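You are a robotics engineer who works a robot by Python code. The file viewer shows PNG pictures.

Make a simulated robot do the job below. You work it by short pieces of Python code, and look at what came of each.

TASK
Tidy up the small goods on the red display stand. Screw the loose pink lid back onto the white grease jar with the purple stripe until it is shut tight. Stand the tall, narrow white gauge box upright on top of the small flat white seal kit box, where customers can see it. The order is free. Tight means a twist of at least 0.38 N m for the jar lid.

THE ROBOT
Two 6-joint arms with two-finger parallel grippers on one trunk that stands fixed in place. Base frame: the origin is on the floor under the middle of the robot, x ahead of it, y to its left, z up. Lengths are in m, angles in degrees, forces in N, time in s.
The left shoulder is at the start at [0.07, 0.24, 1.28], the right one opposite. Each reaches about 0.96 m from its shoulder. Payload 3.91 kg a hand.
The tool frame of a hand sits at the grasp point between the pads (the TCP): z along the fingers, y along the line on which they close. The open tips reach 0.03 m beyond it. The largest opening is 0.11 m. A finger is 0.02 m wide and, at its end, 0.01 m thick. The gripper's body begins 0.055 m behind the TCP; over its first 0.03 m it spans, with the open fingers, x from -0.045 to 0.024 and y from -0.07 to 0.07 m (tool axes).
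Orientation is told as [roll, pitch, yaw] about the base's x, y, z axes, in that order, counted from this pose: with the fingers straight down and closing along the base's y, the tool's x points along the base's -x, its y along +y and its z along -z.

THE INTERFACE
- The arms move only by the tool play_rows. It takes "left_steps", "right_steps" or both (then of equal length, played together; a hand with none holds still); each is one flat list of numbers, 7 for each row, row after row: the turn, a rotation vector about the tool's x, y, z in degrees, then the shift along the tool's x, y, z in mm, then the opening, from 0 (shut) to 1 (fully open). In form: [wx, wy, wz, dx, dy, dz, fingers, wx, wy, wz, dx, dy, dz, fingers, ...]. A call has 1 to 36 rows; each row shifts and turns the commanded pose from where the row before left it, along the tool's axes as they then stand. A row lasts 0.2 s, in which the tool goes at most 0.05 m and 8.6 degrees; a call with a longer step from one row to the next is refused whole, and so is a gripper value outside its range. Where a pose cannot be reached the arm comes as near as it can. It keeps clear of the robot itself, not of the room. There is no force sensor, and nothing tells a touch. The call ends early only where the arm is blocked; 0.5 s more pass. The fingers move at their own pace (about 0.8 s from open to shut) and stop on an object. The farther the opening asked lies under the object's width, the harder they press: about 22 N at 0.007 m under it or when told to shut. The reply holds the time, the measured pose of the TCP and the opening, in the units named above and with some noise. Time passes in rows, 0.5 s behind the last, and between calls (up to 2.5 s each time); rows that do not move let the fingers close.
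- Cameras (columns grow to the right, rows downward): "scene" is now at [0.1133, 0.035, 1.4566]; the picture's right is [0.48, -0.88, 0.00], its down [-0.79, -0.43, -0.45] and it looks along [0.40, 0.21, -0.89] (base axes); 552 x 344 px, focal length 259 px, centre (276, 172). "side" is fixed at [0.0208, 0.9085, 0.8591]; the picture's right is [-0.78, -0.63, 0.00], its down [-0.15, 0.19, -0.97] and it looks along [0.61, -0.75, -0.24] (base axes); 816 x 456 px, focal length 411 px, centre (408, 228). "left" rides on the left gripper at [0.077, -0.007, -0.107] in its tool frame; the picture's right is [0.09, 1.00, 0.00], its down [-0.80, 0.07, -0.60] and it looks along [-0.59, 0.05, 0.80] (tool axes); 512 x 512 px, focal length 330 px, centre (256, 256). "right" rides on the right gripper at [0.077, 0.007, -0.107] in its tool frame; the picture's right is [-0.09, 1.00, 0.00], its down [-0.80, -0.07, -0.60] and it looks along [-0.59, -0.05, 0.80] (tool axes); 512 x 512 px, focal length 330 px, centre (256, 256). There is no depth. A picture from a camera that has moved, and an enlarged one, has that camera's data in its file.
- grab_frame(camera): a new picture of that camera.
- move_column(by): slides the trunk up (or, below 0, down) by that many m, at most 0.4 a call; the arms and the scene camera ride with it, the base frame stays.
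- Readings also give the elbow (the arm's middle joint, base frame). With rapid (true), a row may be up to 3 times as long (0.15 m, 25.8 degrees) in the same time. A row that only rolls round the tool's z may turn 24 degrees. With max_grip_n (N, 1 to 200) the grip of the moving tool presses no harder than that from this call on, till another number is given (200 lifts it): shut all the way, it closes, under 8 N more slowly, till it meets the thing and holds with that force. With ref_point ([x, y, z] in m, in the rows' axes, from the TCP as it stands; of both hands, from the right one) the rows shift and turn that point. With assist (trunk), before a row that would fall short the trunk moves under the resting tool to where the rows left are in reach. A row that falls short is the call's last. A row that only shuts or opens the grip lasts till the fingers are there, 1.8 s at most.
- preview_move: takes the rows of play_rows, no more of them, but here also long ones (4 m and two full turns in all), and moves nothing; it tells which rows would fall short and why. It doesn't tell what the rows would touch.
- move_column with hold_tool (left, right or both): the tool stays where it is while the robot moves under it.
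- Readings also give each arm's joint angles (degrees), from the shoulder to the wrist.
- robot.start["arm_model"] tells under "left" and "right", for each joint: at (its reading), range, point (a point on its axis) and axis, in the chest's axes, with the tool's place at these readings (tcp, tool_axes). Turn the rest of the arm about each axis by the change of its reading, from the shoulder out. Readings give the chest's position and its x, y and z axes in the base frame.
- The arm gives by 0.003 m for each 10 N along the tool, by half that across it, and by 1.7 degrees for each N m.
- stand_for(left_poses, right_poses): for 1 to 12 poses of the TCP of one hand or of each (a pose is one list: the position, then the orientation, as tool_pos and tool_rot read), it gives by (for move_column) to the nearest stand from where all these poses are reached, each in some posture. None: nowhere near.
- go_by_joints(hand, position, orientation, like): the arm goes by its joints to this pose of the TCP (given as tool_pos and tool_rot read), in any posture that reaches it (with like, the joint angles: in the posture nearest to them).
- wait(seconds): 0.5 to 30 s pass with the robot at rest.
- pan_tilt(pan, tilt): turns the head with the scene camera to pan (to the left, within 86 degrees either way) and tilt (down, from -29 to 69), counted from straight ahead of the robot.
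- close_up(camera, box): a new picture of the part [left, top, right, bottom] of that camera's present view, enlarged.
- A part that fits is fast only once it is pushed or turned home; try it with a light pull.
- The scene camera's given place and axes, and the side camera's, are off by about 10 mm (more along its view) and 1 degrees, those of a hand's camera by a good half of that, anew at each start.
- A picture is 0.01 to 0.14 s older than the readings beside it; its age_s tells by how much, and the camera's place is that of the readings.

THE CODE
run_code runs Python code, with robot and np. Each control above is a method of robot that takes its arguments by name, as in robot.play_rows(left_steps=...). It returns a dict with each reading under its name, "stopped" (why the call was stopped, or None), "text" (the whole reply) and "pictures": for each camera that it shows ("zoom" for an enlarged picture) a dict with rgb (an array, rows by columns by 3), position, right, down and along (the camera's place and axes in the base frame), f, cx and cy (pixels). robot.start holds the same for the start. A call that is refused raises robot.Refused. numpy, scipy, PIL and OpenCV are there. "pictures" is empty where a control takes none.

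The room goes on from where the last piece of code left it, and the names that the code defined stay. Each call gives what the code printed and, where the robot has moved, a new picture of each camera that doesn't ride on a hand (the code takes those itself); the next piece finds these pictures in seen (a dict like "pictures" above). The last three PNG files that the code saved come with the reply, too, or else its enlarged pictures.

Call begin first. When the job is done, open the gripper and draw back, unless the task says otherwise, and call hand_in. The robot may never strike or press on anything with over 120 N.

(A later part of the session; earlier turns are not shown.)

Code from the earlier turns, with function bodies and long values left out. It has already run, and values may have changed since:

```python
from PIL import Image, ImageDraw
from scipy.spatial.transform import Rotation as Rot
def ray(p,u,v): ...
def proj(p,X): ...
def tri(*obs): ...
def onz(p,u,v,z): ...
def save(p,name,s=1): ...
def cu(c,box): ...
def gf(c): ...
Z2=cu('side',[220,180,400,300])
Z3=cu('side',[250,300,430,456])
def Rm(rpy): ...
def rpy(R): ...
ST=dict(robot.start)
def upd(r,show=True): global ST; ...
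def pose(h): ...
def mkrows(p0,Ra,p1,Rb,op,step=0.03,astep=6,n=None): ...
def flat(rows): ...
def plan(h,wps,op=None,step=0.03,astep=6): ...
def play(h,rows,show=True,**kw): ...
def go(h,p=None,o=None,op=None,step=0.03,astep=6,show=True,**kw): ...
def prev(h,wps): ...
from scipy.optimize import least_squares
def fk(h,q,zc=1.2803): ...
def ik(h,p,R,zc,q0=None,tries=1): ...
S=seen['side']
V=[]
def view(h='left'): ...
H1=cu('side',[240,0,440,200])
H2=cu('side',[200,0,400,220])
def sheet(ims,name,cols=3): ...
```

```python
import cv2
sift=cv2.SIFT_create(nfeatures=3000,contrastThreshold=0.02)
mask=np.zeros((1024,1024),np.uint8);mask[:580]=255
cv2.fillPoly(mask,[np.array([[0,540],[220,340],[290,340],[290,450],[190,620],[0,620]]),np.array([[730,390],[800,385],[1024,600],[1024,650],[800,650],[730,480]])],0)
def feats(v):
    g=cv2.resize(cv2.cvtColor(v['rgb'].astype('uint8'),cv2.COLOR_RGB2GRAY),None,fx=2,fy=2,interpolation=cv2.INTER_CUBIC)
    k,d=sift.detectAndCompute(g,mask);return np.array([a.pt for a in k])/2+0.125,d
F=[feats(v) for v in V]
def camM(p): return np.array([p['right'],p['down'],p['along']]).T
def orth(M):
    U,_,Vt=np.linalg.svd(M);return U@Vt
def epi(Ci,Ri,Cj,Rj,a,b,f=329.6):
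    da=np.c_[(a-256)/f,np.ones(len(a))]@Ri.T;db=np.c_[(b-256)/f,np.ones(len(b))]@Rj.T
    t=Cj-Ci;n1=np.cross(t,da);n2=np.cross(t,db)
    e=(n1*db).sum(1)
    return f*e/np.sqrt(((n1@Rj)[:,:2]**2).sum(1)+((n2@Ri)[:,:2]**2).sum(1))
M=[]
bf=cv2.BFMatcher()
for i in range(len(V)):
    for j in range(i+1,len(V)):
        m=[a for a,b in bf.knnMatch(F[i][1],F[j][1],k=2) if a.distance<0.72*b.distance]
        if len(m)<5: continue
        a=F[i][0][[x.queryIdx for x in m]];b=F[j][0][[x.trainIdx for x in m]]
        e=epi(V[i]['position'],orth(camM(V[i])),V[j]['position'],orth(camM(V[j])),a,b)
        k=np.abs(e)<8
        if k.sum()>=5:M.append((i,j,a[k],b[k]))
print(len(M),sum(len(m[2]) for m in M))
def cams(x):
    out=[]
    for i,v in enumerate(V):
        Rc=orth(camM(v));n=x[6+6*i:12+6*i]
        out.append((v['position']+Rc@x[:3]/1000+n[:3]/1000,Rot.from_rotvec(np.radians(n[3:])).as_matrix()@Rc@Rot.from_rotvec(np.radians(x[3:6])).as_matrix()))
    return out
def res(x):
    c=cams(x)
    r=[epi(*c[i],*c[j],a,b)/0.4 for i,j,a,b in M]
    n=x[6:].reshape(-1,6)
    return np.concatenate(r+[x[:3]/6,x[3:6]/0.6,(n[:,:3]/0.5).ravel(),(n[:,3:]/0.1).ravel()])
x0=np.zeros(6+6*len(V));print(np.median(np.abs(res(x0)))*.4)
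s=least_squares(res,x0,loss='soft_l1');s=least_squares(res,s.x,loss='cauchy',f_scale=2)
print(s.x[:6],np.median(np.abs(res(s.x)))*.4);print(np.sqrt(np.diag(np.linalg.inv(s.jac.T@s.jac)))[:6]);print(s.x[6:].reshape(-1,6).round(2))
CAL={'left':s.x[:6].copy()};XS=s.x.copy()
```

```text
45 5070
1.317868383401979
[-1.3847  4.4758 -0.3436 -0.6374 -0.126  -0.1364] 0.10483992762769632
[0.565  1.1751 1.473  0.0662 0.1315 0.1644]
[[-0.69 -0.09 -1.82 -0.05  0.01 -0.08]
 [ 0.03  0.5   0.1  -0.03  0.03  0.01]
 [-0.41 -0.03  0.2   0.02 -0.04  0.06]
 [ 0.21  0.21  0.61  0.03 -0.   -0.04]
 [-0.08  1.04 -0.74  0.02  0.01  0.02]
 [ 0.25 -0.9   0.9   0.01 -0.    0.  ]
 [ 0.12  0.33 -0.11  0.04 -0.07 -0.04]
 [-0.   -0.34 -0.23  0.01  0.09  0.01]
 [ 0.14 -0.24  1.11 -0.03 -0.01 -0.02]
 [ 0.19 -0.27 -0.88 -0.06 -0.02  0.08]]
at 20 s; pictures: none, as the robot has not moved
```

```python
def fix(p,h='left',n=None):
    x=CAL[h];Rc=orth(camM(p));q=dict(p)
    q['position']=p['position']+Rc@x[:3]/1000;Rn=Rc@Rot.from_rotvec(np.radians(x[3:6])).as_matrix()
    if n is not None:
        q['position']=q['position']+n[:3]/1000;Rn=Rot.from_rotvec(np.radians(n[3:])).as_matrix()@Rn
    q['right'],q['down'],q['along']=Rn.T;return q
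W=[fix(v,n=XS[6+6*i:12+6*i]) for i,v in enumerate(V)]
def projN(p,X):
    d=np.atleast_2d(X)-p['position'];z=d@p['along']
    return np.c_[p['cx']+p['f']*(d@p['right'])/z,p['cy']+p['f']*(d@p['down'])/z]
def draw(p,curves,s=2,box=None):
    im=Image.fromarray(p['rgb'].astype('uint8'))
    if box is None: box=[0,0,im.width,im.height]
    im=im.crop(box);im=im.resize((int(im.width*s),int(im.height*s)),Image.BICUBIC);d=ImageDraw.Draw(im)
    for c in curves:
        uv=(projN(p,c)-box[:2])*s
        for u,v in uv: d.ellipse([u-1,v-1,u+1,v+1],fill=(0,255,0))
    return np.array(im)
def circ(c,r,n=48): 
    t=np.linspace(0,2*np.pi,n,endpoint=False);return np.c_[c[0]+r*np.cos(t),c[1]+r*np.sin(t),np.full(n,c[2])]
def ortho(p,c,half,z,N=400):
    # top-down rectification: up=+x, left=+y
    g=np.linspace(half,-half,N);X,Y=np.meshgrid(c[0]+g,c[1]+g,indexing='ij')
    uv=(projN(p,np.c_[X.ravel(),Y.ravel(),np.full(N*N,z)])-0.5).astype('float32').reshape(N,N,2)
    return cv2.remap(p['rgb'].astype('uint8'),uv[...,0],uv[...,1],cv2.INTER_CUBIC)
z=fix(cu('left',[0,140,512,340]))
tp,tR=pose('left')
tips=np.array([[sx*0.01,sy*0.055,zz] for sx in(-1,1) for sy in(-1,1) for zz in(0.03,0.02,0.01,0)])@tR.T+tp
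Image.fromarray(draw(fix(V[-1]),[tips],3,[0,140,512,340])).save('tips.png')
sheet([ortho(W[i],[0.669,0.37],0.06,0.716) for i in (0,5,7,9,6,8)],'jar.png')
sheet([ortho(W[i],[0.527,0.544],0.06,0.331) for i in (0,1,2,3,4,5)],'lid.png')
```

```text
at 20 s; pictures: tips.png, jar.png, lid.png
```

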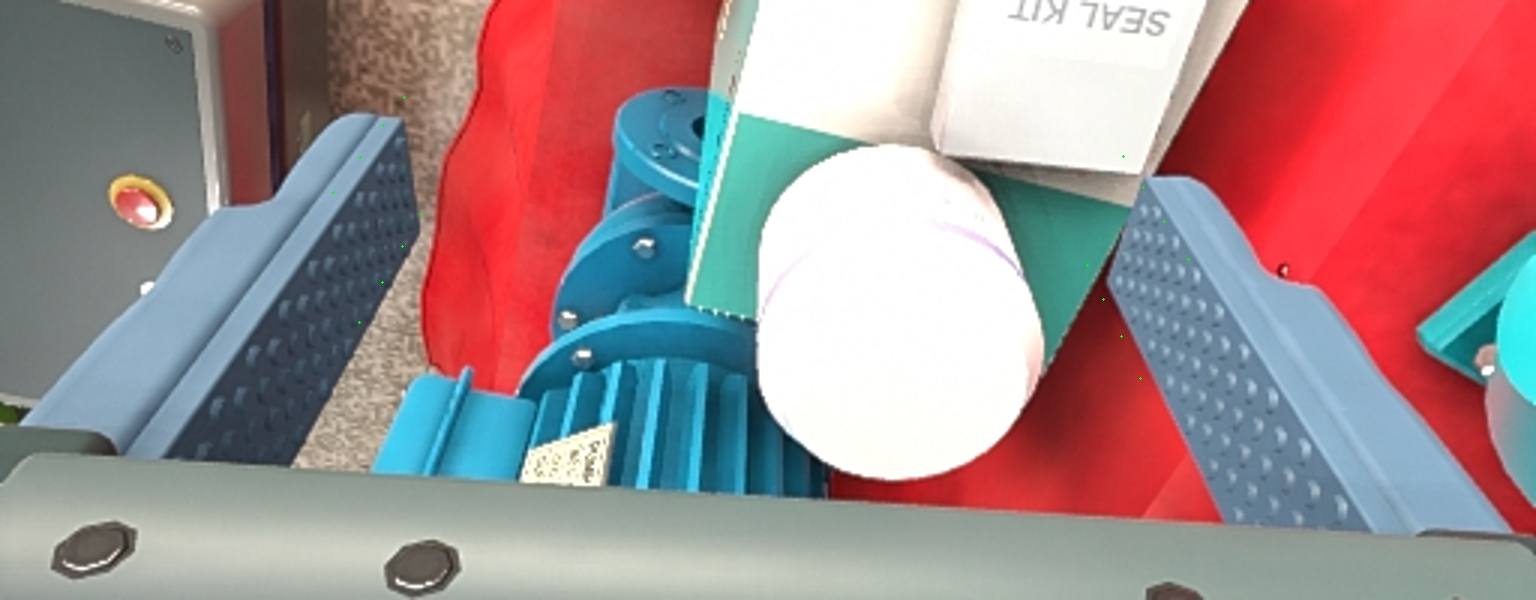

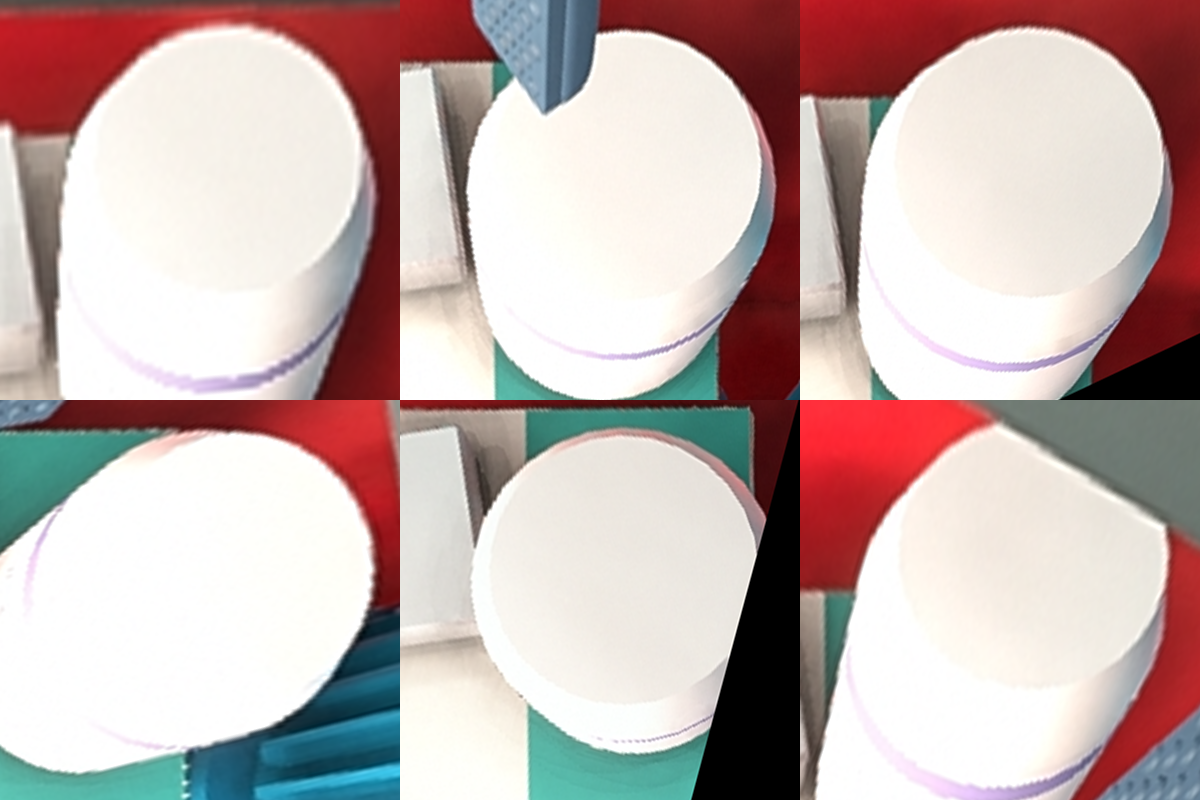

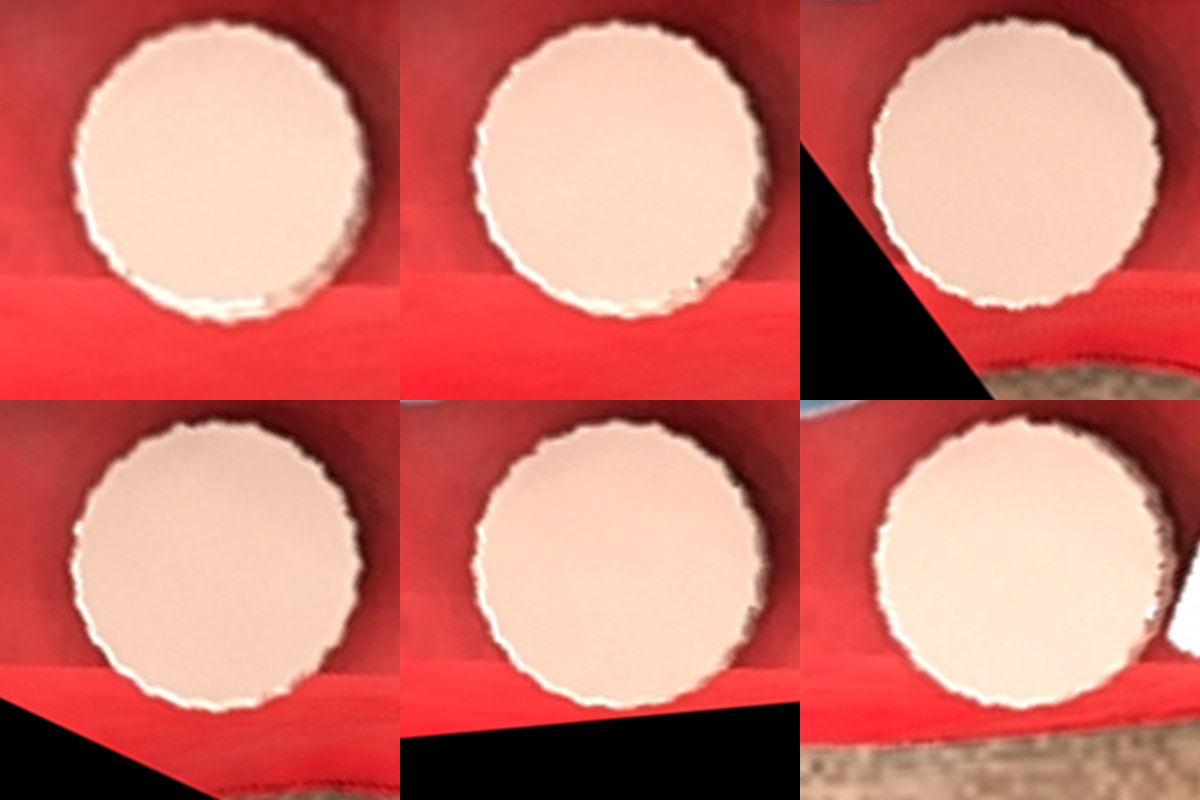

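```python
tipuv=np.array([[134,180],[139.7,217.3],[382,199],[369,235]])
v=V[-1];tp,tR=pose('left')
Rc=orth(camM(v));camT=np.array([0.077,-0.007,-0.107])
Ts=[(Rm(a['tr']).T@(a['position']-np.array(a['tp'])),Rm(a['tr']).T@orth(camM(a))) for a in V]
camT=np.mean([t[0] for t in Ts],0);camR=orth(np.mean([t[1] for t in Ts],0));print(camT,camR)
def res2(x):
    hw,hx,tz=x[-3:];x=x[:-3]
    P=np.array([[hx,-hw,tz],[-hx,-hw,tz],[hx,hw,tz],[-hx,hw,tz]])/1000
    C=camT+camR@x[:3]/1000;Rr=camR@Rot.from_rotvec(np.radians(x[3:6])).as_matrix()
    d=(P-C)@Rr;uv=256+329.6*d[:,:2]/d[:,2:]
    return np.r_[res(x),(uv-tipuv).ravel()/1.0,(hw-55)/1,(hx-10)/0.7,(tz-30)/2]
s=least_squares(res2,np.r_[XS,55,10,28],loss='cauchy',f_scale=2)
print(s.x[:6],s.x[-3:],s.fun[-11:]);XS=s.x[:-3];CAL['left']=XS[:6].copy()
W=[fix(v,n=XS[6+6*i:12+6*i]) for i,v in enumerate(V)]
from scipy.ndimage import map_coordinates,gaussian_filter
from scipy.optimize import minimize
def samp(img,uv): return map_coordinates(img,[uv[:,1]-.5,uv[:,0]-.5],order=1,mode='nearest')
def fitcirc(views,x0,chan,dr=0.0012):
    G=[gaussian_filter(chan(p['rgb'].astype(float)),0.7) for p in views]
    def f(x):
        c=x[:3]/1000;r=x[3]/1000;t=0
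        for p,g in zip(views,G):
            t+=np.sqrt(np.abs(samp(g,projN(p,circ(c,r-dr,120)))-samp(g,projN(p,circ(c,r+dr,120))))+1).mean()
        return -t
    s=minimize(f,np.array(x0)*1000,method='Nelder-Mead',options=dict(initial_simplex=np.array(x0)*1000+np.vstack([np.zeros(4),np.eye(4)*1.5]),xatol=.02,fatol=1e-4))
    return s.x/1000
LID=fitcirc([W[i] for i in (0,1,2,3,4,5,6)],[0.5378,0.5392,0.331,0.043],lambda a:a[...,1]);print('lid',LID)
JAR=fitcirc([W[i] for i in (0,4,5,6,7,9)],[0.680,0.362,0.716,0.04],lambda a:a[...,1],0.0007);print('jar',JAR)
sheet([ortho(W[i],[0.54,0.44],0.05,0.50) for i in (0,1,2,3,4,6)],'gauge.png')
sheet([ortho(W[i],[0.70,0.47],0.1,0.651) for i in (0,3,4,5,6,9)],'seal.png')
sheet([draw(W[i],[circ(JAR,JAR[3]),circ(LID,LID[3])],1.5,[0,0,400,320]) for i in (0,5,7,6)],'chk.png',2)
```

```text
[ 0.0768 -0.0066 -0.1061] [[ 0.088  -0.801  -0.5921]
 [ 0.9961  0.0711  0.0519]
 [ 0.0005 -0.5944  0.8042]]
[-0.7908  3.1602  0.8397 -0.6292 -0.1981 -0.0127] [55.0201  9.6172 26.7978] [ 0.4029 -0.8219  0.2632  0.1829  0.1075  0.2499  0.5891 -0.1922  0.0201
 -0.5468 -1.6011]
lid [0.5378 0.5401 0.3229 0.0437]
jar [0.6762 0.3626 0.7196 0.0396]
at 20 s; pictures: gauge.png, seal.png, chk.png
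```

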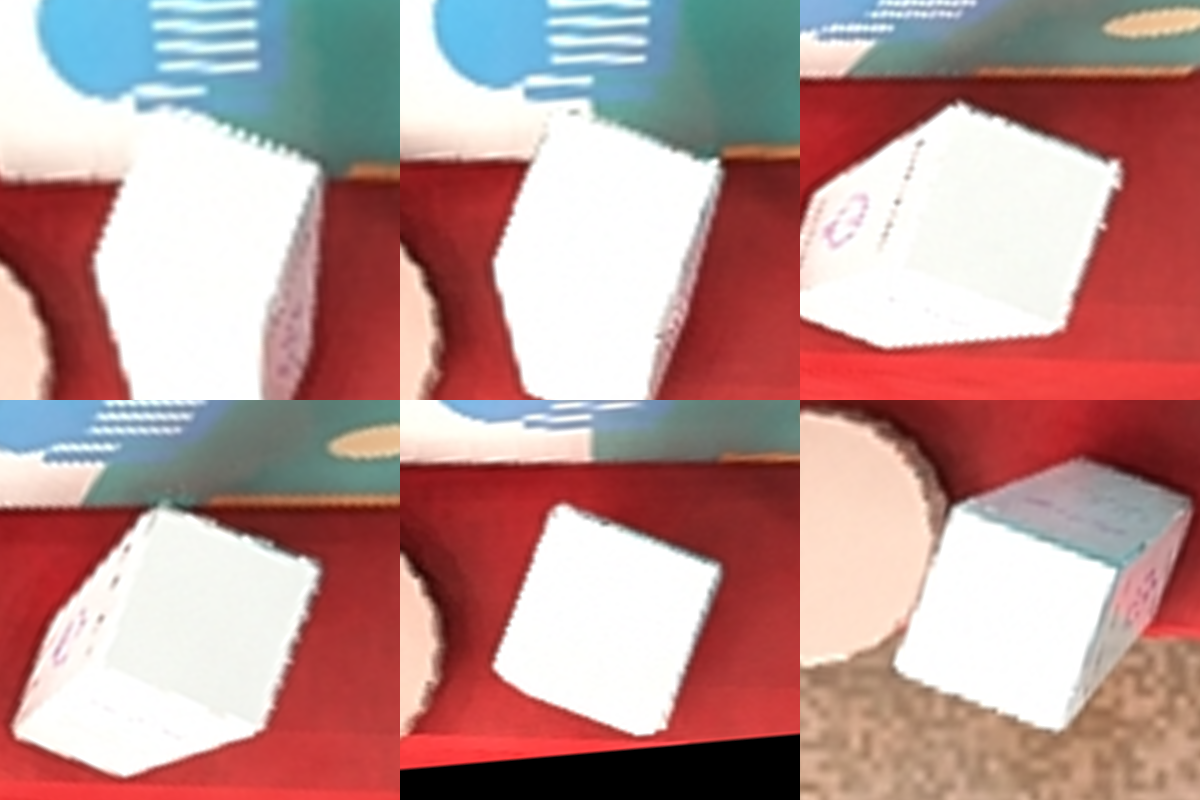

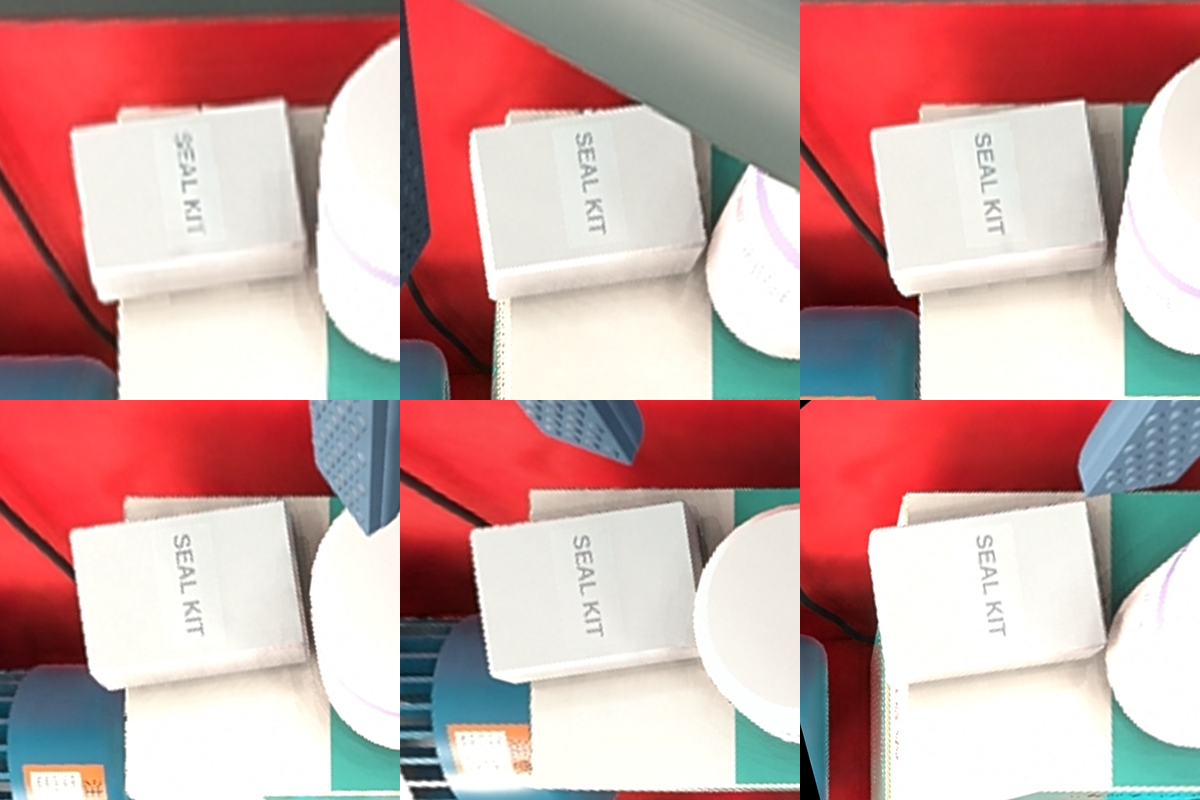

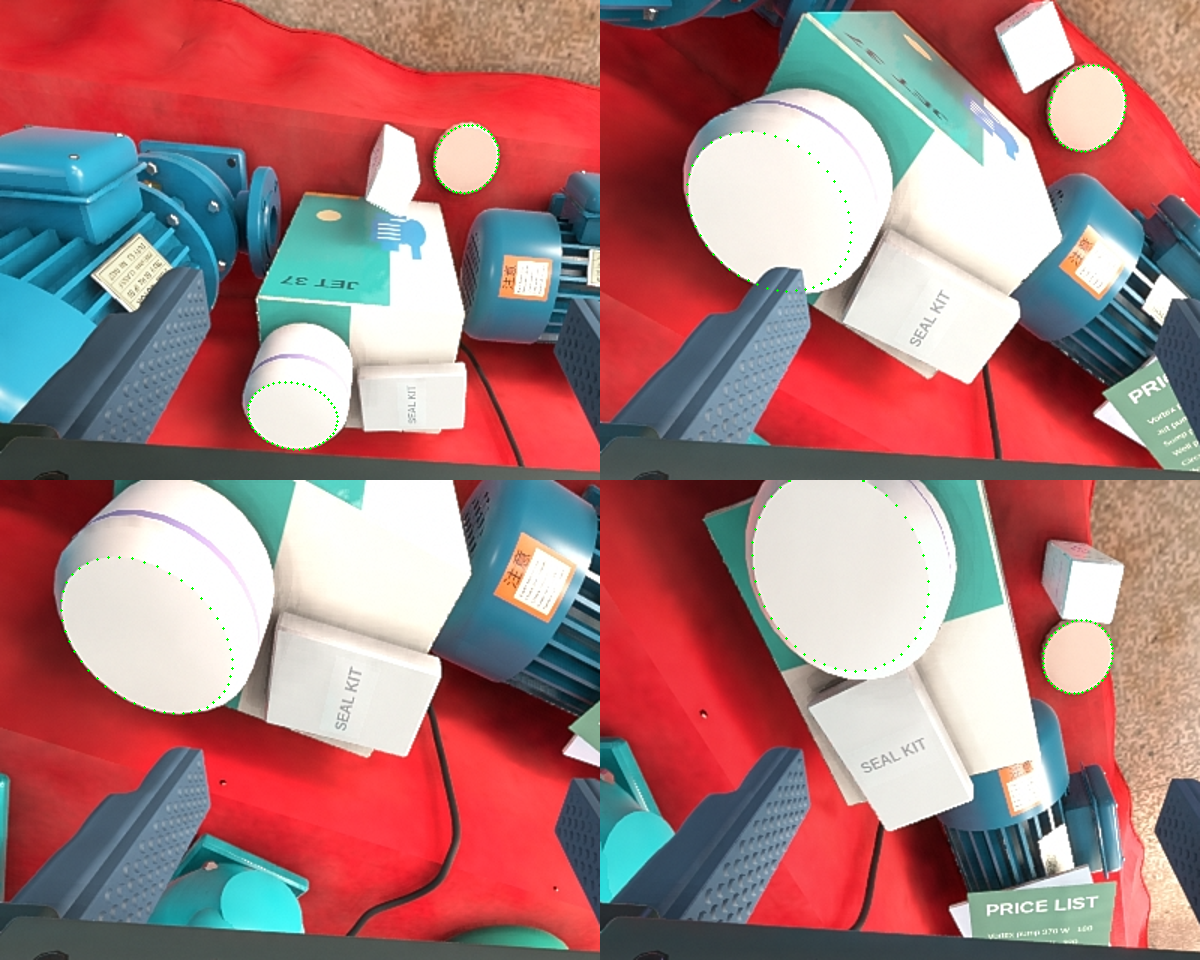

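```python
from scipy.ndimage import sobel
def fitquad(views,x0,chan=lambda a:a[...,1],dr=0.0012,edges=(0,1,2,3)):
    # x0: cx,cy,z,hx,hy,yaw(deg)
    G=[gaussian_filter(chan(p['rgb'].astype(float)),0.7) for p in views]
    def f(x):
        t=0
        for p,g in zip(views,G):
            t+=np.sqrt(np.abs(samp(g,projN(p,quad(x/SC,-dr,edges)))-samp(g,projN(p,quad(x/SC,dr,edges))))+1).mean()
        return -t
    SC=np.array([1000]*5+[1.])
    x=np.array(x0)*SC
    for k in range(2): x=minimize(f,x,method='Nelder-Mead',options=dict(initial_simplex=x+np.vstack([np.zeros(6),np.eye(6)*1.5]),xatol=.02,fatol=1e-4,maxiter=1500)).x
    return x/SC
def quad(x,d=0,edges=(0,1,2,3),n=15):
    t=np.linspace(-.9,.9,n);o=np.ones(n);hx,hy=x[3],x[4]
    E=[np.c_[o*(hx+d),t*hy],np.c_[t*hx,o*(hy+d)],np.c_[-o*(hx+d),t*hy],np.c_[t*hx,-o*(hy+d)]]
    P=np.vstack([E[e] for e in edges]);a=np.radians(x[5]);P=P@np.array([[np.cos(a),np.sin(a)],[-np.sin(a),np.cos(a)]])+x[:2]
    return np.c_[P,np.full(len(P),x[2])]
def corners(x):
    a=np.radians(x[5]);P=np.array([[1,1],[-1,1],[-1,-1],[1,-1]])*x[3:5]
    return np.c_[P@np.array([[np.cos(a),np.sin(a)],[-np.sin(a),np.cos(a)]])+x[:2],np.full(4,x[2])]
GAU=fitquad([W[i] for i in (0,1,2,3,4,5,6,9)],[0.536,0.4376,0.50,0.022,0.0215,-21]);print(GAU,corners(GAU))
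SEAL=fitquad([W[i] for i in (0,4,5,6,7,8,9)],[0.707,0.476,0.652,0.036,0.054,7.5]);print(SEAL,corners(SEAL))
CAR=fitquad([W[i] for i in (0,1,3,4,5,6,7,8,9)],[0.68,0.416,0.631,0.072,0.099,0],chan=lambda a:a[...,1]+a[...,0]*.5);print(CAR,corners(CAR))
sheet([draw(W[i],[quad(GAU),quad(SEAL),quad(CAR)],2,[50,0,400,320]) for i in (0,5,9,6)],'chk.png',2)
for X,p,uv in [(corners(CAR)[1],Z2,(323,325)),(corners(CAR)[2],Z2,(625,236)),(corners(SEAL)[0],Z2,(131,241)),(corners(SEAL)[1],Z2,(233,263)),(JAR[:3],Z2,(470,76)),(corners(GAU)[0],Z3,(391,81)),(corners(GAU)[1],Z3,(420,111)),(corners(GAU)[2],Z3,(482,94)),(LID[:3],Z3,(317,413))]:
    print(proj(p,X)-uv)
```

```text
[  0.535    0.4385   0.5002   0.0229   0.0225 -20.6137] [[0.5644 0.4515 0.5002]
 [0.5215 0.4676 0.5002]
 [0.5057 0.4255 0.5002]
 [0.5486 0.4094 0.5002]]
[0.7067 0.4766 0.6519 0.0356 0.0545 8.3151] [[0.734  0.5356 0.6519]
 [0.6636 0.5253 0.6519]
 [0.6794 0.4175 0.6519]
 [0.7498 0.4278 0.6519]]
[0.6786 0.4154 0.6298 0.0732 0.1    0.0231] [[0.7518 0.5154 0.6298]
 [0.6053 0.5153 0.6298]
 [0.6054 0.3154 0.6298]
 [0.7518 0.3154 0.6298]]
[ 2.8342 -6.4859]
[ 9.6376 -8.8437]
[-0.4272 -8.4376]
[-3.1627 -9.4456]
[  5.8127 -12.7526]
[ 4.4152 -4.9529]
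[ 2.608  -4.0774]
[ 8.6338 -5.2034]
[ 7.9391 -0.0162]
at 20 s; pictures: chk.png
```

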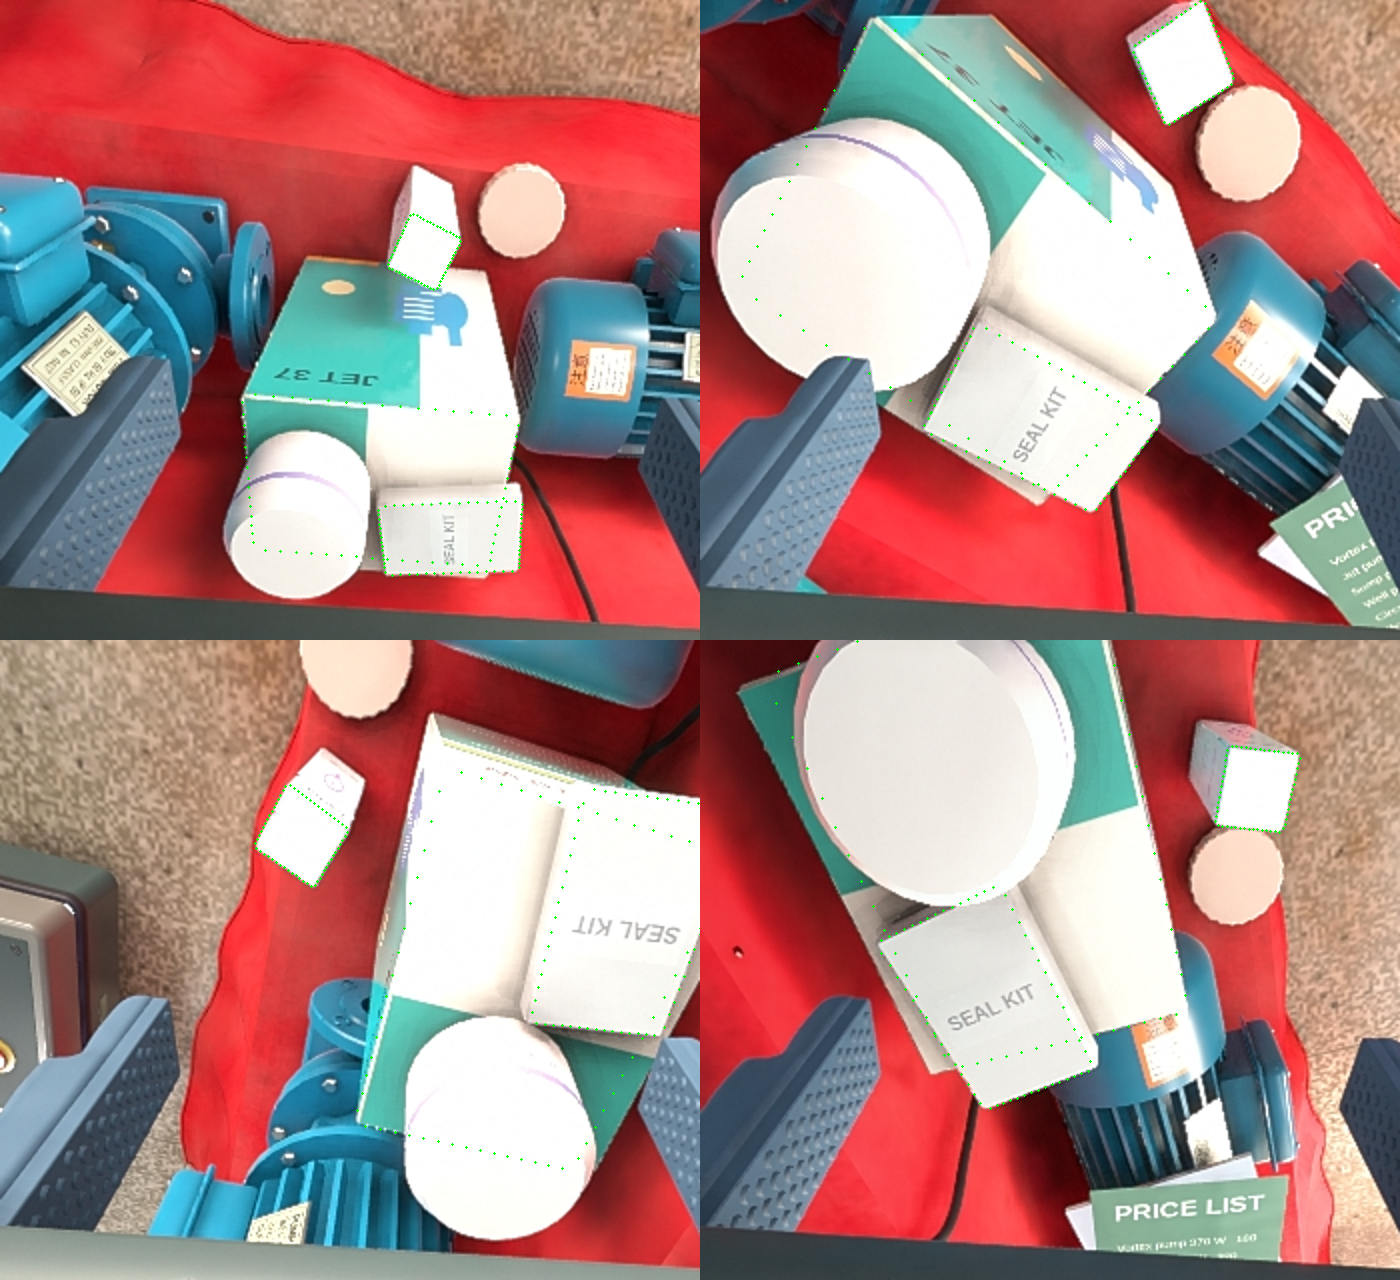

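```python
obs=[(corners(CAR)[1],Z2,(323,325)),(corners(CAR)[2],Z2,(625,236)),(corners(SEAL)[0],Z2,(131,241)),(corners(SEAL)[1],Z2,(233,263)),(corners(SEAL)[2],Z2,(394,212)),(JAR[:3],Z2,(470,76)),(corners(GAU)[0],Z3,(391,81)),(corners(GAU)[1],Z3,(420,111)),(corners(GAU)[2],Z3,(482,94)),(corners(GAU)[3],Z3,(454,66)),
 (np.array([0.4994+.01,0.4489-.055,0.8409-.027]),H1,(484,362)),(np.array([0.4994-.01,0.4489-.055,0.8409-.027]),H1,(508,362))]
def rs(x):
    CAL['side']=x
    return np.r_[np.concatenate([(proj(fix(p,'side'),X)-uv)/2.5 for X,p,uv in obs]),x[:3]/10,x[3:]/1]
s=least_squares(rs,np.zeros(6),loss='soft_l1');rs(s.x);print(s.x,(s.fun[:-6]*2.5).reshape(-1,2).round(1).tolist())
def zat(p,u,v,xy):
    o,d=ray(p,u,v);t=(np.array(xy[:2])-o[:2])@d[:2]/(d[:2]@d[:2]);return o+t*d
z3=fix(Z3,'side');z2=fix(Z2,'side')
print('lid top',zat(z3,317,413,LID),'gauge bottom',zat(z3,428,389,corners(GAU)[1]),zat(z3,489,366,corners(GAU)[2]),'carton bottom',zat(z3,286,371,corners(CAR)[1]))
print('jar top',zat(z2,470,76,JAR))
zl=fix(cu('side',[270,400,370,456]),'side')
Image.fromarray(draw(zl,[circ([LID[0],LID[1],0.328],0.0437),circ([LID[0],LID[1],0.305],0.0437)],1)).save('a.png')
Image.fromarray(draw(z2,[circ(JAR,JAR[3]),circ([JAR[0],JAR[1],0.63],0.0485),circ([JAR[0],JAR[1],0.705],0.0485)],1.5)).save('b.png')
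for th in (40,50,55,60,65,70,80,90):
    R=Rm([0,0,-th]);out=[]
    for X in (corners(GAU)[0],corners(GAU)[1],corners(CAR)[1]):
        d=R.T@(X-LID[:3]);dx=max(-.045-d[0],d[0]-.024,0);dy=max(abs(d[1])-.073,0);out.append(round(np.hypot(dx,dy),4))
    print(th,out)
```

```text
[ -1.1221  -1.26   -12.8142   0.3383   0.3996  -0.2323] [[0.7, 1.6], [2.5, 1.5], [-0.6, 0.1], [-4.0, -0.7], [-1.1, 1.0], [1.7, -0.7], [-0.5, -0.7], [-2.5, -0.3], [2.5, -0.9], [1.1, -1.6], [1.9, -0.4], [-2.5, 0.9]]
lid top [0.5386 0.5413 0.3233] gauge bottom [0.5211 0.4671 0.3014] [0.5061 0.4259 0.3004] carton bottom [0.6055 0.5156 0.3021]
jar top [0.6767 0.3632 0.7192]
40 [np.float64(0.0324), np.float64(0.0), np.float64(0.0227)]
50 [np.float64(0.04), np.float64(0.0001), np.float64(0.0174)]
55 [np.float64(0.0429), np.float64(0.0051), np.float64(0.0141)]
60 [np.float64(0.0451), np.float64(0.0097), np.float64(0.0103)]
65 [np.float64(0.0466), np.float64(0.0139), np.float64(0.006)]
70 [np.float64(0.0474), np.float64(0.0176), np.float64(0.0014)]
80 [np.float64(0.0469), np.float64(0.0236), np.float64(0.0)]
90 [np.float64(0.0436), np.float64(0.0275), np.float64(0.0)]
at 20 s; pictures: a.png, b.png
```

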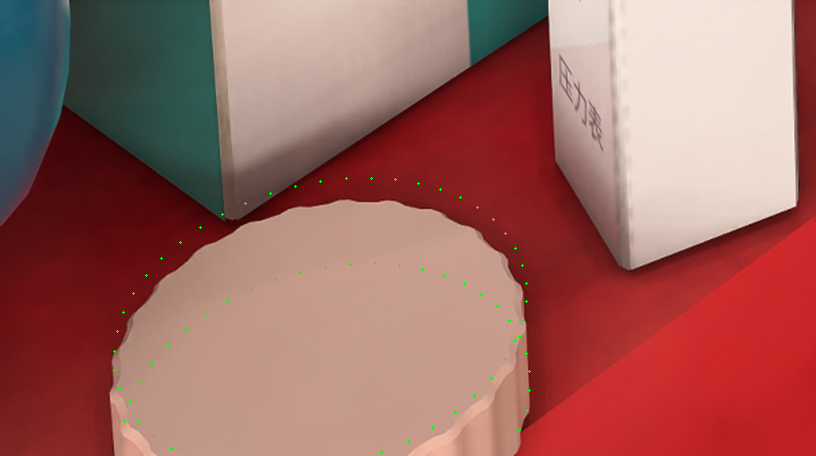

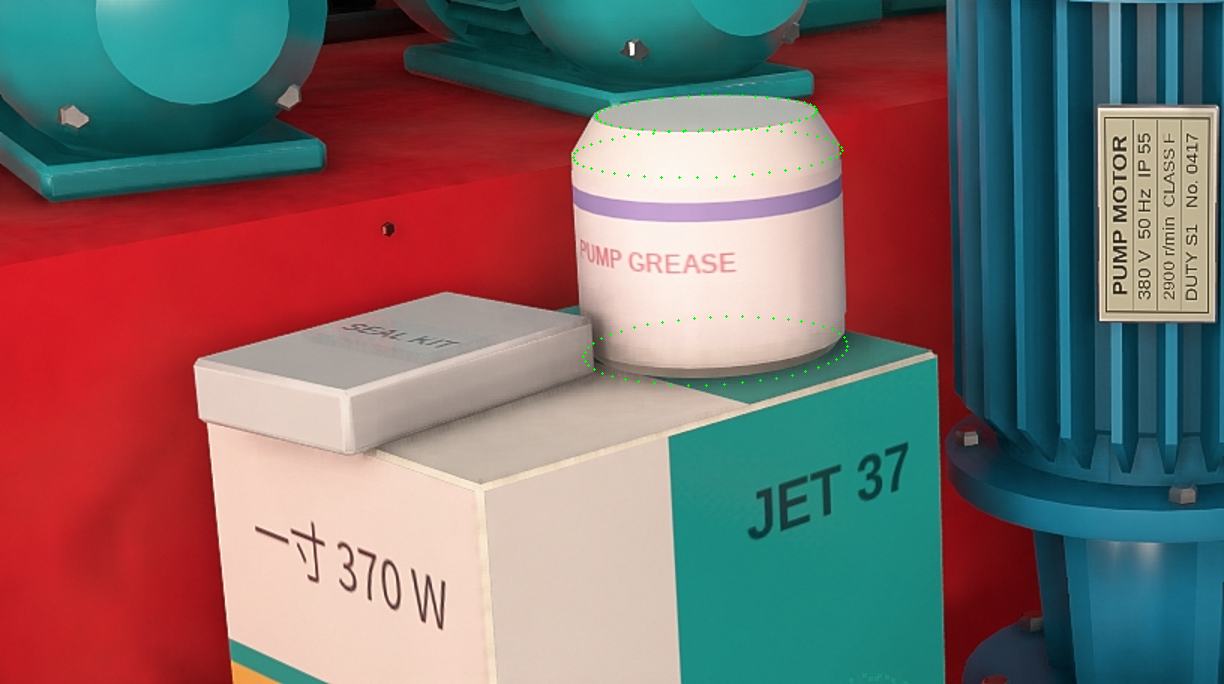

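```python
SD=fix(gf('side'),'side')
def cyl(x,z,r,ys,n=60):
    t=np.linspace(0,2*np.pi,n,endpoint=False)
    return np.vstack([np.c_[x+r*np.cos(t),np.full(n,y),z+r*np.sin(t)] for y in ys])
def grid(im,step=40):
    im=Image.fromarray(im);d=ImageDraw.Draw(im)
    for a in range(0,im.width,step):d.line([a,0,a,im.height],fill=(255,255,0) if a%(5*step)==0 else (90,90,90))
    for a in range(0,im.height,step):d.line([0,a,im.width,a],fill=(255,255,0) if a%(5*step)==0 else (90,90,90))
    return np.array(im)
sheet([grid(ortho(W[i],[0.62,0.60],0.15,0.39,600),40) for i in (1,2,3,4,6,5)],'a.png')
Image.fromarray(draw(SD,[cyl(0.685,0.39,0.085,[0.56,0.63])],3,[80,300,420,456])).save('b.png')
```

```text
at 20 s; pictures: a.png, b.png
```

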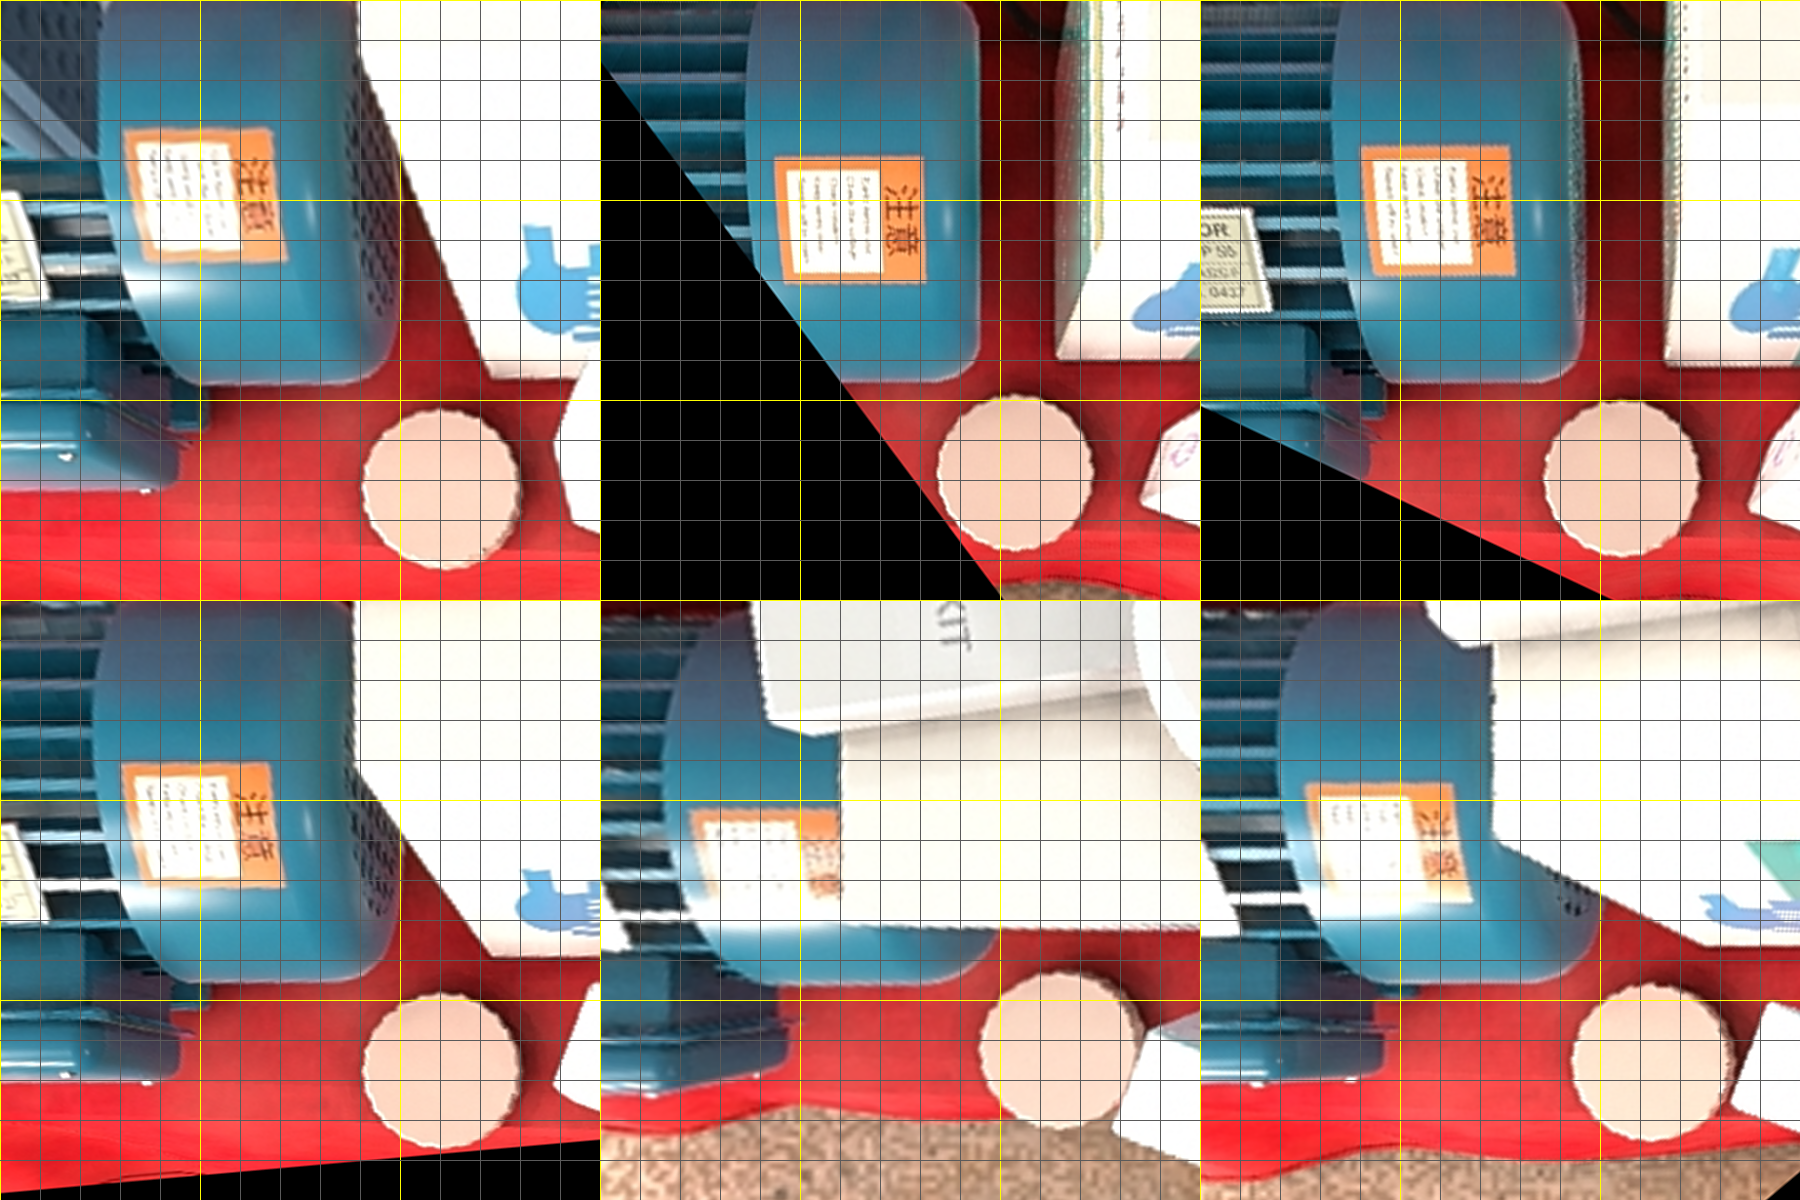

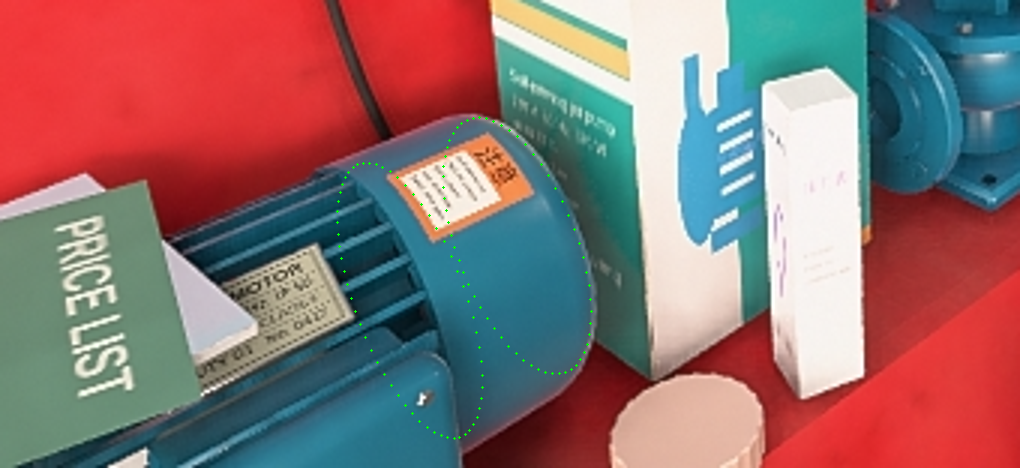

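```python
def boxpts(lo,hi,s=0.008):
    g=[np.linspace(a,b,max(2,int(np.ceil((b-a)/s))+1)) for a,b in zip(lo,hi)]
    P=np.stack(np.meshgrid(*g,indexing='ij'),-1).reshape(-1,3)
    k=np.zeros(len(P),bool)
    for i in range(3):k|=np.isclose(P[:,i],lo[i])|np.isclose(P[:,i],hi[i])
    return P[k]
def sph(c,r,n=300):
    i=np.arange(n)+.5;ph=np.arccos(1-2*i/n);t=np.pi*(1+5**.5)*i
    return np.c_[np.cos(t)*np.sin(ph),np.sin(t)*np.sin(ph),np.cos(ph)]*r+c
def hand(w=0.11):
    return np.vstack([boxpts([-.01,w/2,-.01],[.01,w/2+.01,.03]),boxpts([-.01,-w/2-.01,-.01],[.01,-w/2,.03]),boxpts([-.012,w/2,-.06],[.012,w/2+.018,-.01]),boxpts([-.012,-w/2-.018,-.06],[.012,-w/2,-.01]),
      boxpts([-.045,-.07,-.115],[.024,.07,-.055]),sph([0,0,-.135],.042),sph([0,0,-.19],.066),boxpts([.06,-.03,-.15],[.11,.02,-.095])])
def dbox(P,c,h,yaw=0):
    a=np.radians(yaw);Q=(P-c)@np.array([[np.cos(a),-np.sin(a),0],[np.sin(a),np.cos(a),0],[0,0,1]]);q=np.abs(Q)-h
    return np.linalg.norm(np.maximum(q,0),axis=1)+np.minimum(q.max(1),0)
def dcyl(P,c,r,h,ax=2,rr=0):
    Q=P-c;o=[i for i in range(3) if i!=ax];q=np.c_[np.linalg.norm(Q[:,o],axis=1)-r+rr,np.abs(Q[:,ax])-h+rr]
    return np.linalg.norm(np.maximum(q,0),axis=1)+np.minimum(q.max(1),0)-rr
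OB={'gauge':lambda P:dbox(P,[0.535,0.4385,0.4],[.0229,.0225,.1],-20.6),
 'carton':lambda P:dbox(P,[0.6786,0.4154,0.465],[.0735,.1,.165]),
 'motor':lambda P:dcyl(P,[0.667,0.757,0.39],.089,.2,1,0.015),
 'tbox':lambda P:dbox(P,[0.56,0.73,0.39],[.033,.07,.055]),
 'pump':lambda P:dcyl(P,[0.622,0.16,0.57],.10,.28),
 'ptbox':lambda P:dbox(P,[0.51,0.16,0.62],[.035,.058,.06]),
 'cloth':lambda P:dbox(P,[0.62,0.16,0.82],[.10,.10,.025],15)}
def clear(p,R,w=0.11,P=None):
    P=(hand(w) if P is None else P)@R.T+p;return {k:round(float(f(P).min()),4) for k,f in OB.items()}
def lean(yaw,a): return Rm([0,0,yaw])@Rot.from_euler('y',-a,degrees=True).as_matrix()
print(lean(0,20)[:,2])
G=np.array([LID[0],LID[1],0.313])
for th in (20,30,40,50,60,70,80,90):
    for a in (0,15,25,35):
        R=lean(-th,a);p=G-R[:,2]*0.02;c=clear(p,R,0.105)
        print(th,a,[c[k] for k in('gauge','carton','motor','tbox')])
```

```text
[ 0.342   0.     -0.9397]
20 0 [0.0032, 0.0072, -0.0259, 0.0459]
20 15 [0.0037, 0.0477, -0.006, 0.039]
20 25 [0.0037, 0.0627, 0.0083, 0.039]
20 35 [0.0112, 0.0722, 0.0226, 0.0385]
30 0 [-0.0028, 0.0067, -0.0251, 0.0472]
30 15 [0.0006, 0.0468, -0.0152, 0.0305]
30 25 [0.0123, 0.0617, -0.002, 0.0284]
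30 35 [0.0118, 0.0696, 0.0111, 0.0284]
40 0 [-0.0074, 0.0067, -0.0216, 0.0508]
40 15 [0.0108, 0.0435, -0.0213, 0.0289]
40 25 [0.0212, 0.0584, -0.0111, 0.0163]
40 35 [0.0205, 0.0605, 0.0006, 0.0149]
50 0 [0.0016, 0.0065, -0.0193, 0.0489]
50 15 [0.0213, 0.0383, -0.0192, 0.0303]
50 25 [0.0318, 0.0518, -0.0185, 0.0145]
50 35 [0.0312, 0.0512, -0.0088, 0.0005]
60 0 [0.0103, 0.0062, -0.019, 0.0306]
60 15 [0.0308, 0.0311, -0.0182, 0.0306]
60 25 [0.0414, 0.0423, -0.0185, 0.0147]
60 35 [0.0408, 0.0417, -0.0166, 0.0008]
70 0 [0.0141, 0.0013, -0.0199, 0.0126]
70 15 [0.0385, 0.0222, -0.0206, 0.0109]
70 25 [0.0508, 0.0331, -0.0201, 0.0091]
70 35 [0.0502, 0.0324, -0.0191, -0.0042]
80 0 [0.0121, -0.0074, -0.0189, 0.0081]
80 15 [0.0446, 0.012, -0.0235, -0.0082]
80 25 [0.0596, 0.0228, -0.0239, -0.0081]
80 35 [0.0597, 0.0221, -0.0235, -0.013]
90 0 [0.0136, -0.0027, -0.0071, 0.0099]
90 15 [0.0485, 0.0007, -0.0296, -0.0223]
90 25 [0.0634, 0.0124, -0.0297, -0.0308]
90 35 [0.0689, 0.0118, -0.0297, -0.0308]
at 20 s; pictures: none, as the robot has not moved
```

```python
for th in (-20,-10,0,10,20,30,35,40,45,50):
    s=''
    for a in (0,15,25,35,45,55,65):
        R=lean(-th,a);p=G-R[:,2]*0.02;c=clear(p,R,0.100)
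        s+=' | %2d: g%3d o%3d'%(a,c['gauge']*1000,1000*min(c[k] for k in('carton','motor','tbox')))
    print('%3d'%th,s)
```

```text
-20  |  0: g  4 o  1 | 15: g -5 o 20 | 25: g -5 o 34 | 35: g -5 o 33 | 45: g -3 o 33 | 55: g -4 o 33 | 65: g -3 o 34
-10  |  0: g  1 o  0 | 15: g -1 o 21 | 25: g -1 o 36 | 35: g  0 o 43 | 45: g  0 o 43 | 55: g  0 o 43 | 65: g  0 o 43
  0  |  0: g  2 o -4 | 15: g  2 o 16 | 25: g  2 o 31 | 35: g  2 o 46 | 45: g  4 o 49 | 55: g  4 o 48 | 65: g  7 o 47
 10  |  0: g  4 o-16 | 15: g  4 o  4 | 25: g  4 o 19 | 35: g  5 o 34 | 45: g 11 o 41 | 55: g 14 o 39 | 65: g 14 o 39
 20  |  0: g  3 o-25 | 15: g  3 o -6 | 25: g  3 o  8 | 35: g 13 o 22 | 45: g 13 o 33 | 55: g 13 o 32 | 65: g 13 o 31
 30  |  0: g -2 o-25 | 15: g  0 o-15 | 25: g 13 o -2 | 35: g 13 o 11 | 45: g 13 o 23 | 55: g 13 o 25 | 65: g 14 o 24
 35  |  0: g -5 o-23 | 15: g  4 o-19 | 25: g 17 o -6 | 35: g 16 o  5 | 45: g 16 o 17 | 55: g 16 o 22 | 65: g 17 o 21
 40  |  0: g -7 o-21 | 15: g 10 o-21 | 25: g 21 o-11 | 35: g 21 o  0 | 45: g 20 o 11 | 55: g 21 o 14 | 65: g 21 o 14
 45  |  0: g -1 o-19 | 15: g 15 o-20 | 25: g 26 o-15 | 35: g 26 o -4 | 45: g 25 o  6 | 55: g 26 o  7 | 65: g 26 o  7
 50  |  0: g  1 o-17 | 15: g 21 o-19 | 25: g 31 o-18 | 35: g 31 o -8 | 45: g 31 o  0 | 55: g 31 o  0 | 65: g 31 o  0
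at 20 s; pictures: none, as the robot has not moved
```

```python
RG=lean(-32,45);G=np.array([LID[0],LID[1],0.3175]);PG=G-RG[:,2]*0.022
print(PG,rpy(RG))
for zc in (1.0,0.95,0.9):
    for d in (0,0.1,0.2):
        e,q=ik('left',PG-RG[:,2]*d,RG,zc,q0=[10,40,0,70,0,-40,0]);print(zc,d,round(e,1),q.round(0),fk('left',q,zc)[2][3].round(2))
for d in (0,0.02,0.04,0.06,0.1): print(d,clear(PG-RG[:,2]*d,RG,0.1))
for d in (0.02,0.04,0.06,0.1): print('up',d,clear(PG+[0,0,d],RG,0.1))
e,q=ik('left',np.array([0.45,0.60,0.76]),RG,1.28,q0=[10,40,0,70,0,-40,0]);print(e,q)
prev('left',[([0.50,0.55,0.84],[0,0,-32]),([0.45,0.60,0.80],RG)])
r=robot.pan_tilt(pan=70,tilt=50);upd(r)
```

```text
[0.5246 0.5484 0.3331] [  0. -45. -32.]
1.0 0 0.0 [ 11.  33.   0.  39.  94. -49. -96.] [0.15 0.46 0.67]
1.0 0.1 0.0 [ -6.  44.   0.  61. 101. -47. -84.] [0.06 0.52 0.71]
1.0 0.2 0.0 [-24.  59.   0.  74. 122. -40. -86.] [0.   0.59 0.8 ]
0.95 0 0.0 [  5.  37.   0.  54.  90. -49. -83.] [0.12 0.48 0.63]
0.95 0.1 0.0 [-11.  50.   0.  71. 102. -45. -76.] [0.04 0.55 0.69]
0.95 0.2 0.0 [-33.  70.   0.  81. 136. -33. -89.] [0.01 0.63 0.82]
0.9 0 0.0 [  0.  41.   0.  65.  89. -49. -72.] [0.09 0.51 0.59]
0.9 0.1 0.0 [-16.  57.   0.  79. 105. -41. -70.] [0.03 0.58 0.68]
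0.9 0.2 12.2 [ -45.   84.    0.   85.  164.  -30. -103.] [0.05 0.65 0.86]
0 {'gauge': 0.0156, 'carton': 0.0675, 'motor': 0.0231, 'tbox': 0.026, 'pump': 0.2392, 'ptbox': 0.316, 'cloth': 0.4499}
0.02 {'gauge': 0.0279, 'carton': 0.0799, 'motor': 0.0249, 'tbox': 0.026, 'pump': 0.2502, 'ptbox': 0.3161, 'cloth': 0.4485}
0.04 {'gauge': 0.0414, 'carton': 0.0928, 'motor': 0.0296, 'tbox': 0.026, 'pump': 0.2614, 'ptbox': 0.3172, 'cloth': 0.4452}
0.06 {'gauge': 0.0553, 'carton': 0.106, 'motor': 0.0369, 'tbox': 0.026, 'pump': 0.2728, 'ptbox': 0.3197, 'cloth': 0.4426}
0.1 {'gauge': 0.0832, 'carton': 0.133, 'motor': 0.0576, 'tbox': 0.0305, 'pump': 0.2961, 'ptbox': 0.3281, 'cloth': 0.44}
up 0.02 {'gauge': 0.0156, 'carton': 0.0675, 'motor': 0.0116, 'tbox': 0.026, 'pump': 0.2392, 'ptbox': 0.3067, 'cloth': 0.4373}
up 0.04 {'gauge': 0.0156, 'carton': 0.0675, 'motor': 0.0031, 'tbox': 0.026, 'pump': 0.2392, 'ptbox': 0.2983, 'cloth': 0.4225}
up 0.06 {'gauge': 0.0156, 'carton': 0.0675, 'motor': -0.0016, 'tbox': 0.026, 'pump': 0.2392, 'ptbox': 0.2911, 'cloth': 0.4081}
up 0.1 {'gauge': 0.0156, 'carton': 0.0675, 'motor': 0.0024, 'tbox': 0.0278, 'pump': 0.2392, 'ptbox': 0.2805, 'cloth': 0.3808}
2.7529670046537645e-13 [-15.7712  55.0945   0.      74.5164 108.6699 -42.4855 -76.1799]
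every row is in reach
t 21.6 stopped None
  left [0.5984, 0.4798, 0.8599] [0.2, -0.2, -80.1] 0.11 [26.6, 28.5, 0.0, 78.8, 26.5, -106.3, -85.6] elb [0.25, 0.4371, 0.9661]
  right [0.359, -0.2394, 0.8142] [0.0, 0.1, -0.1] 0.1098 [-9.4, -0.1, 0.0, 124.4, -0.2, -115.0, -0.1] elb [0.0235, -0.2382, 0.8691]
at 22 s; pictures: scene, side
```

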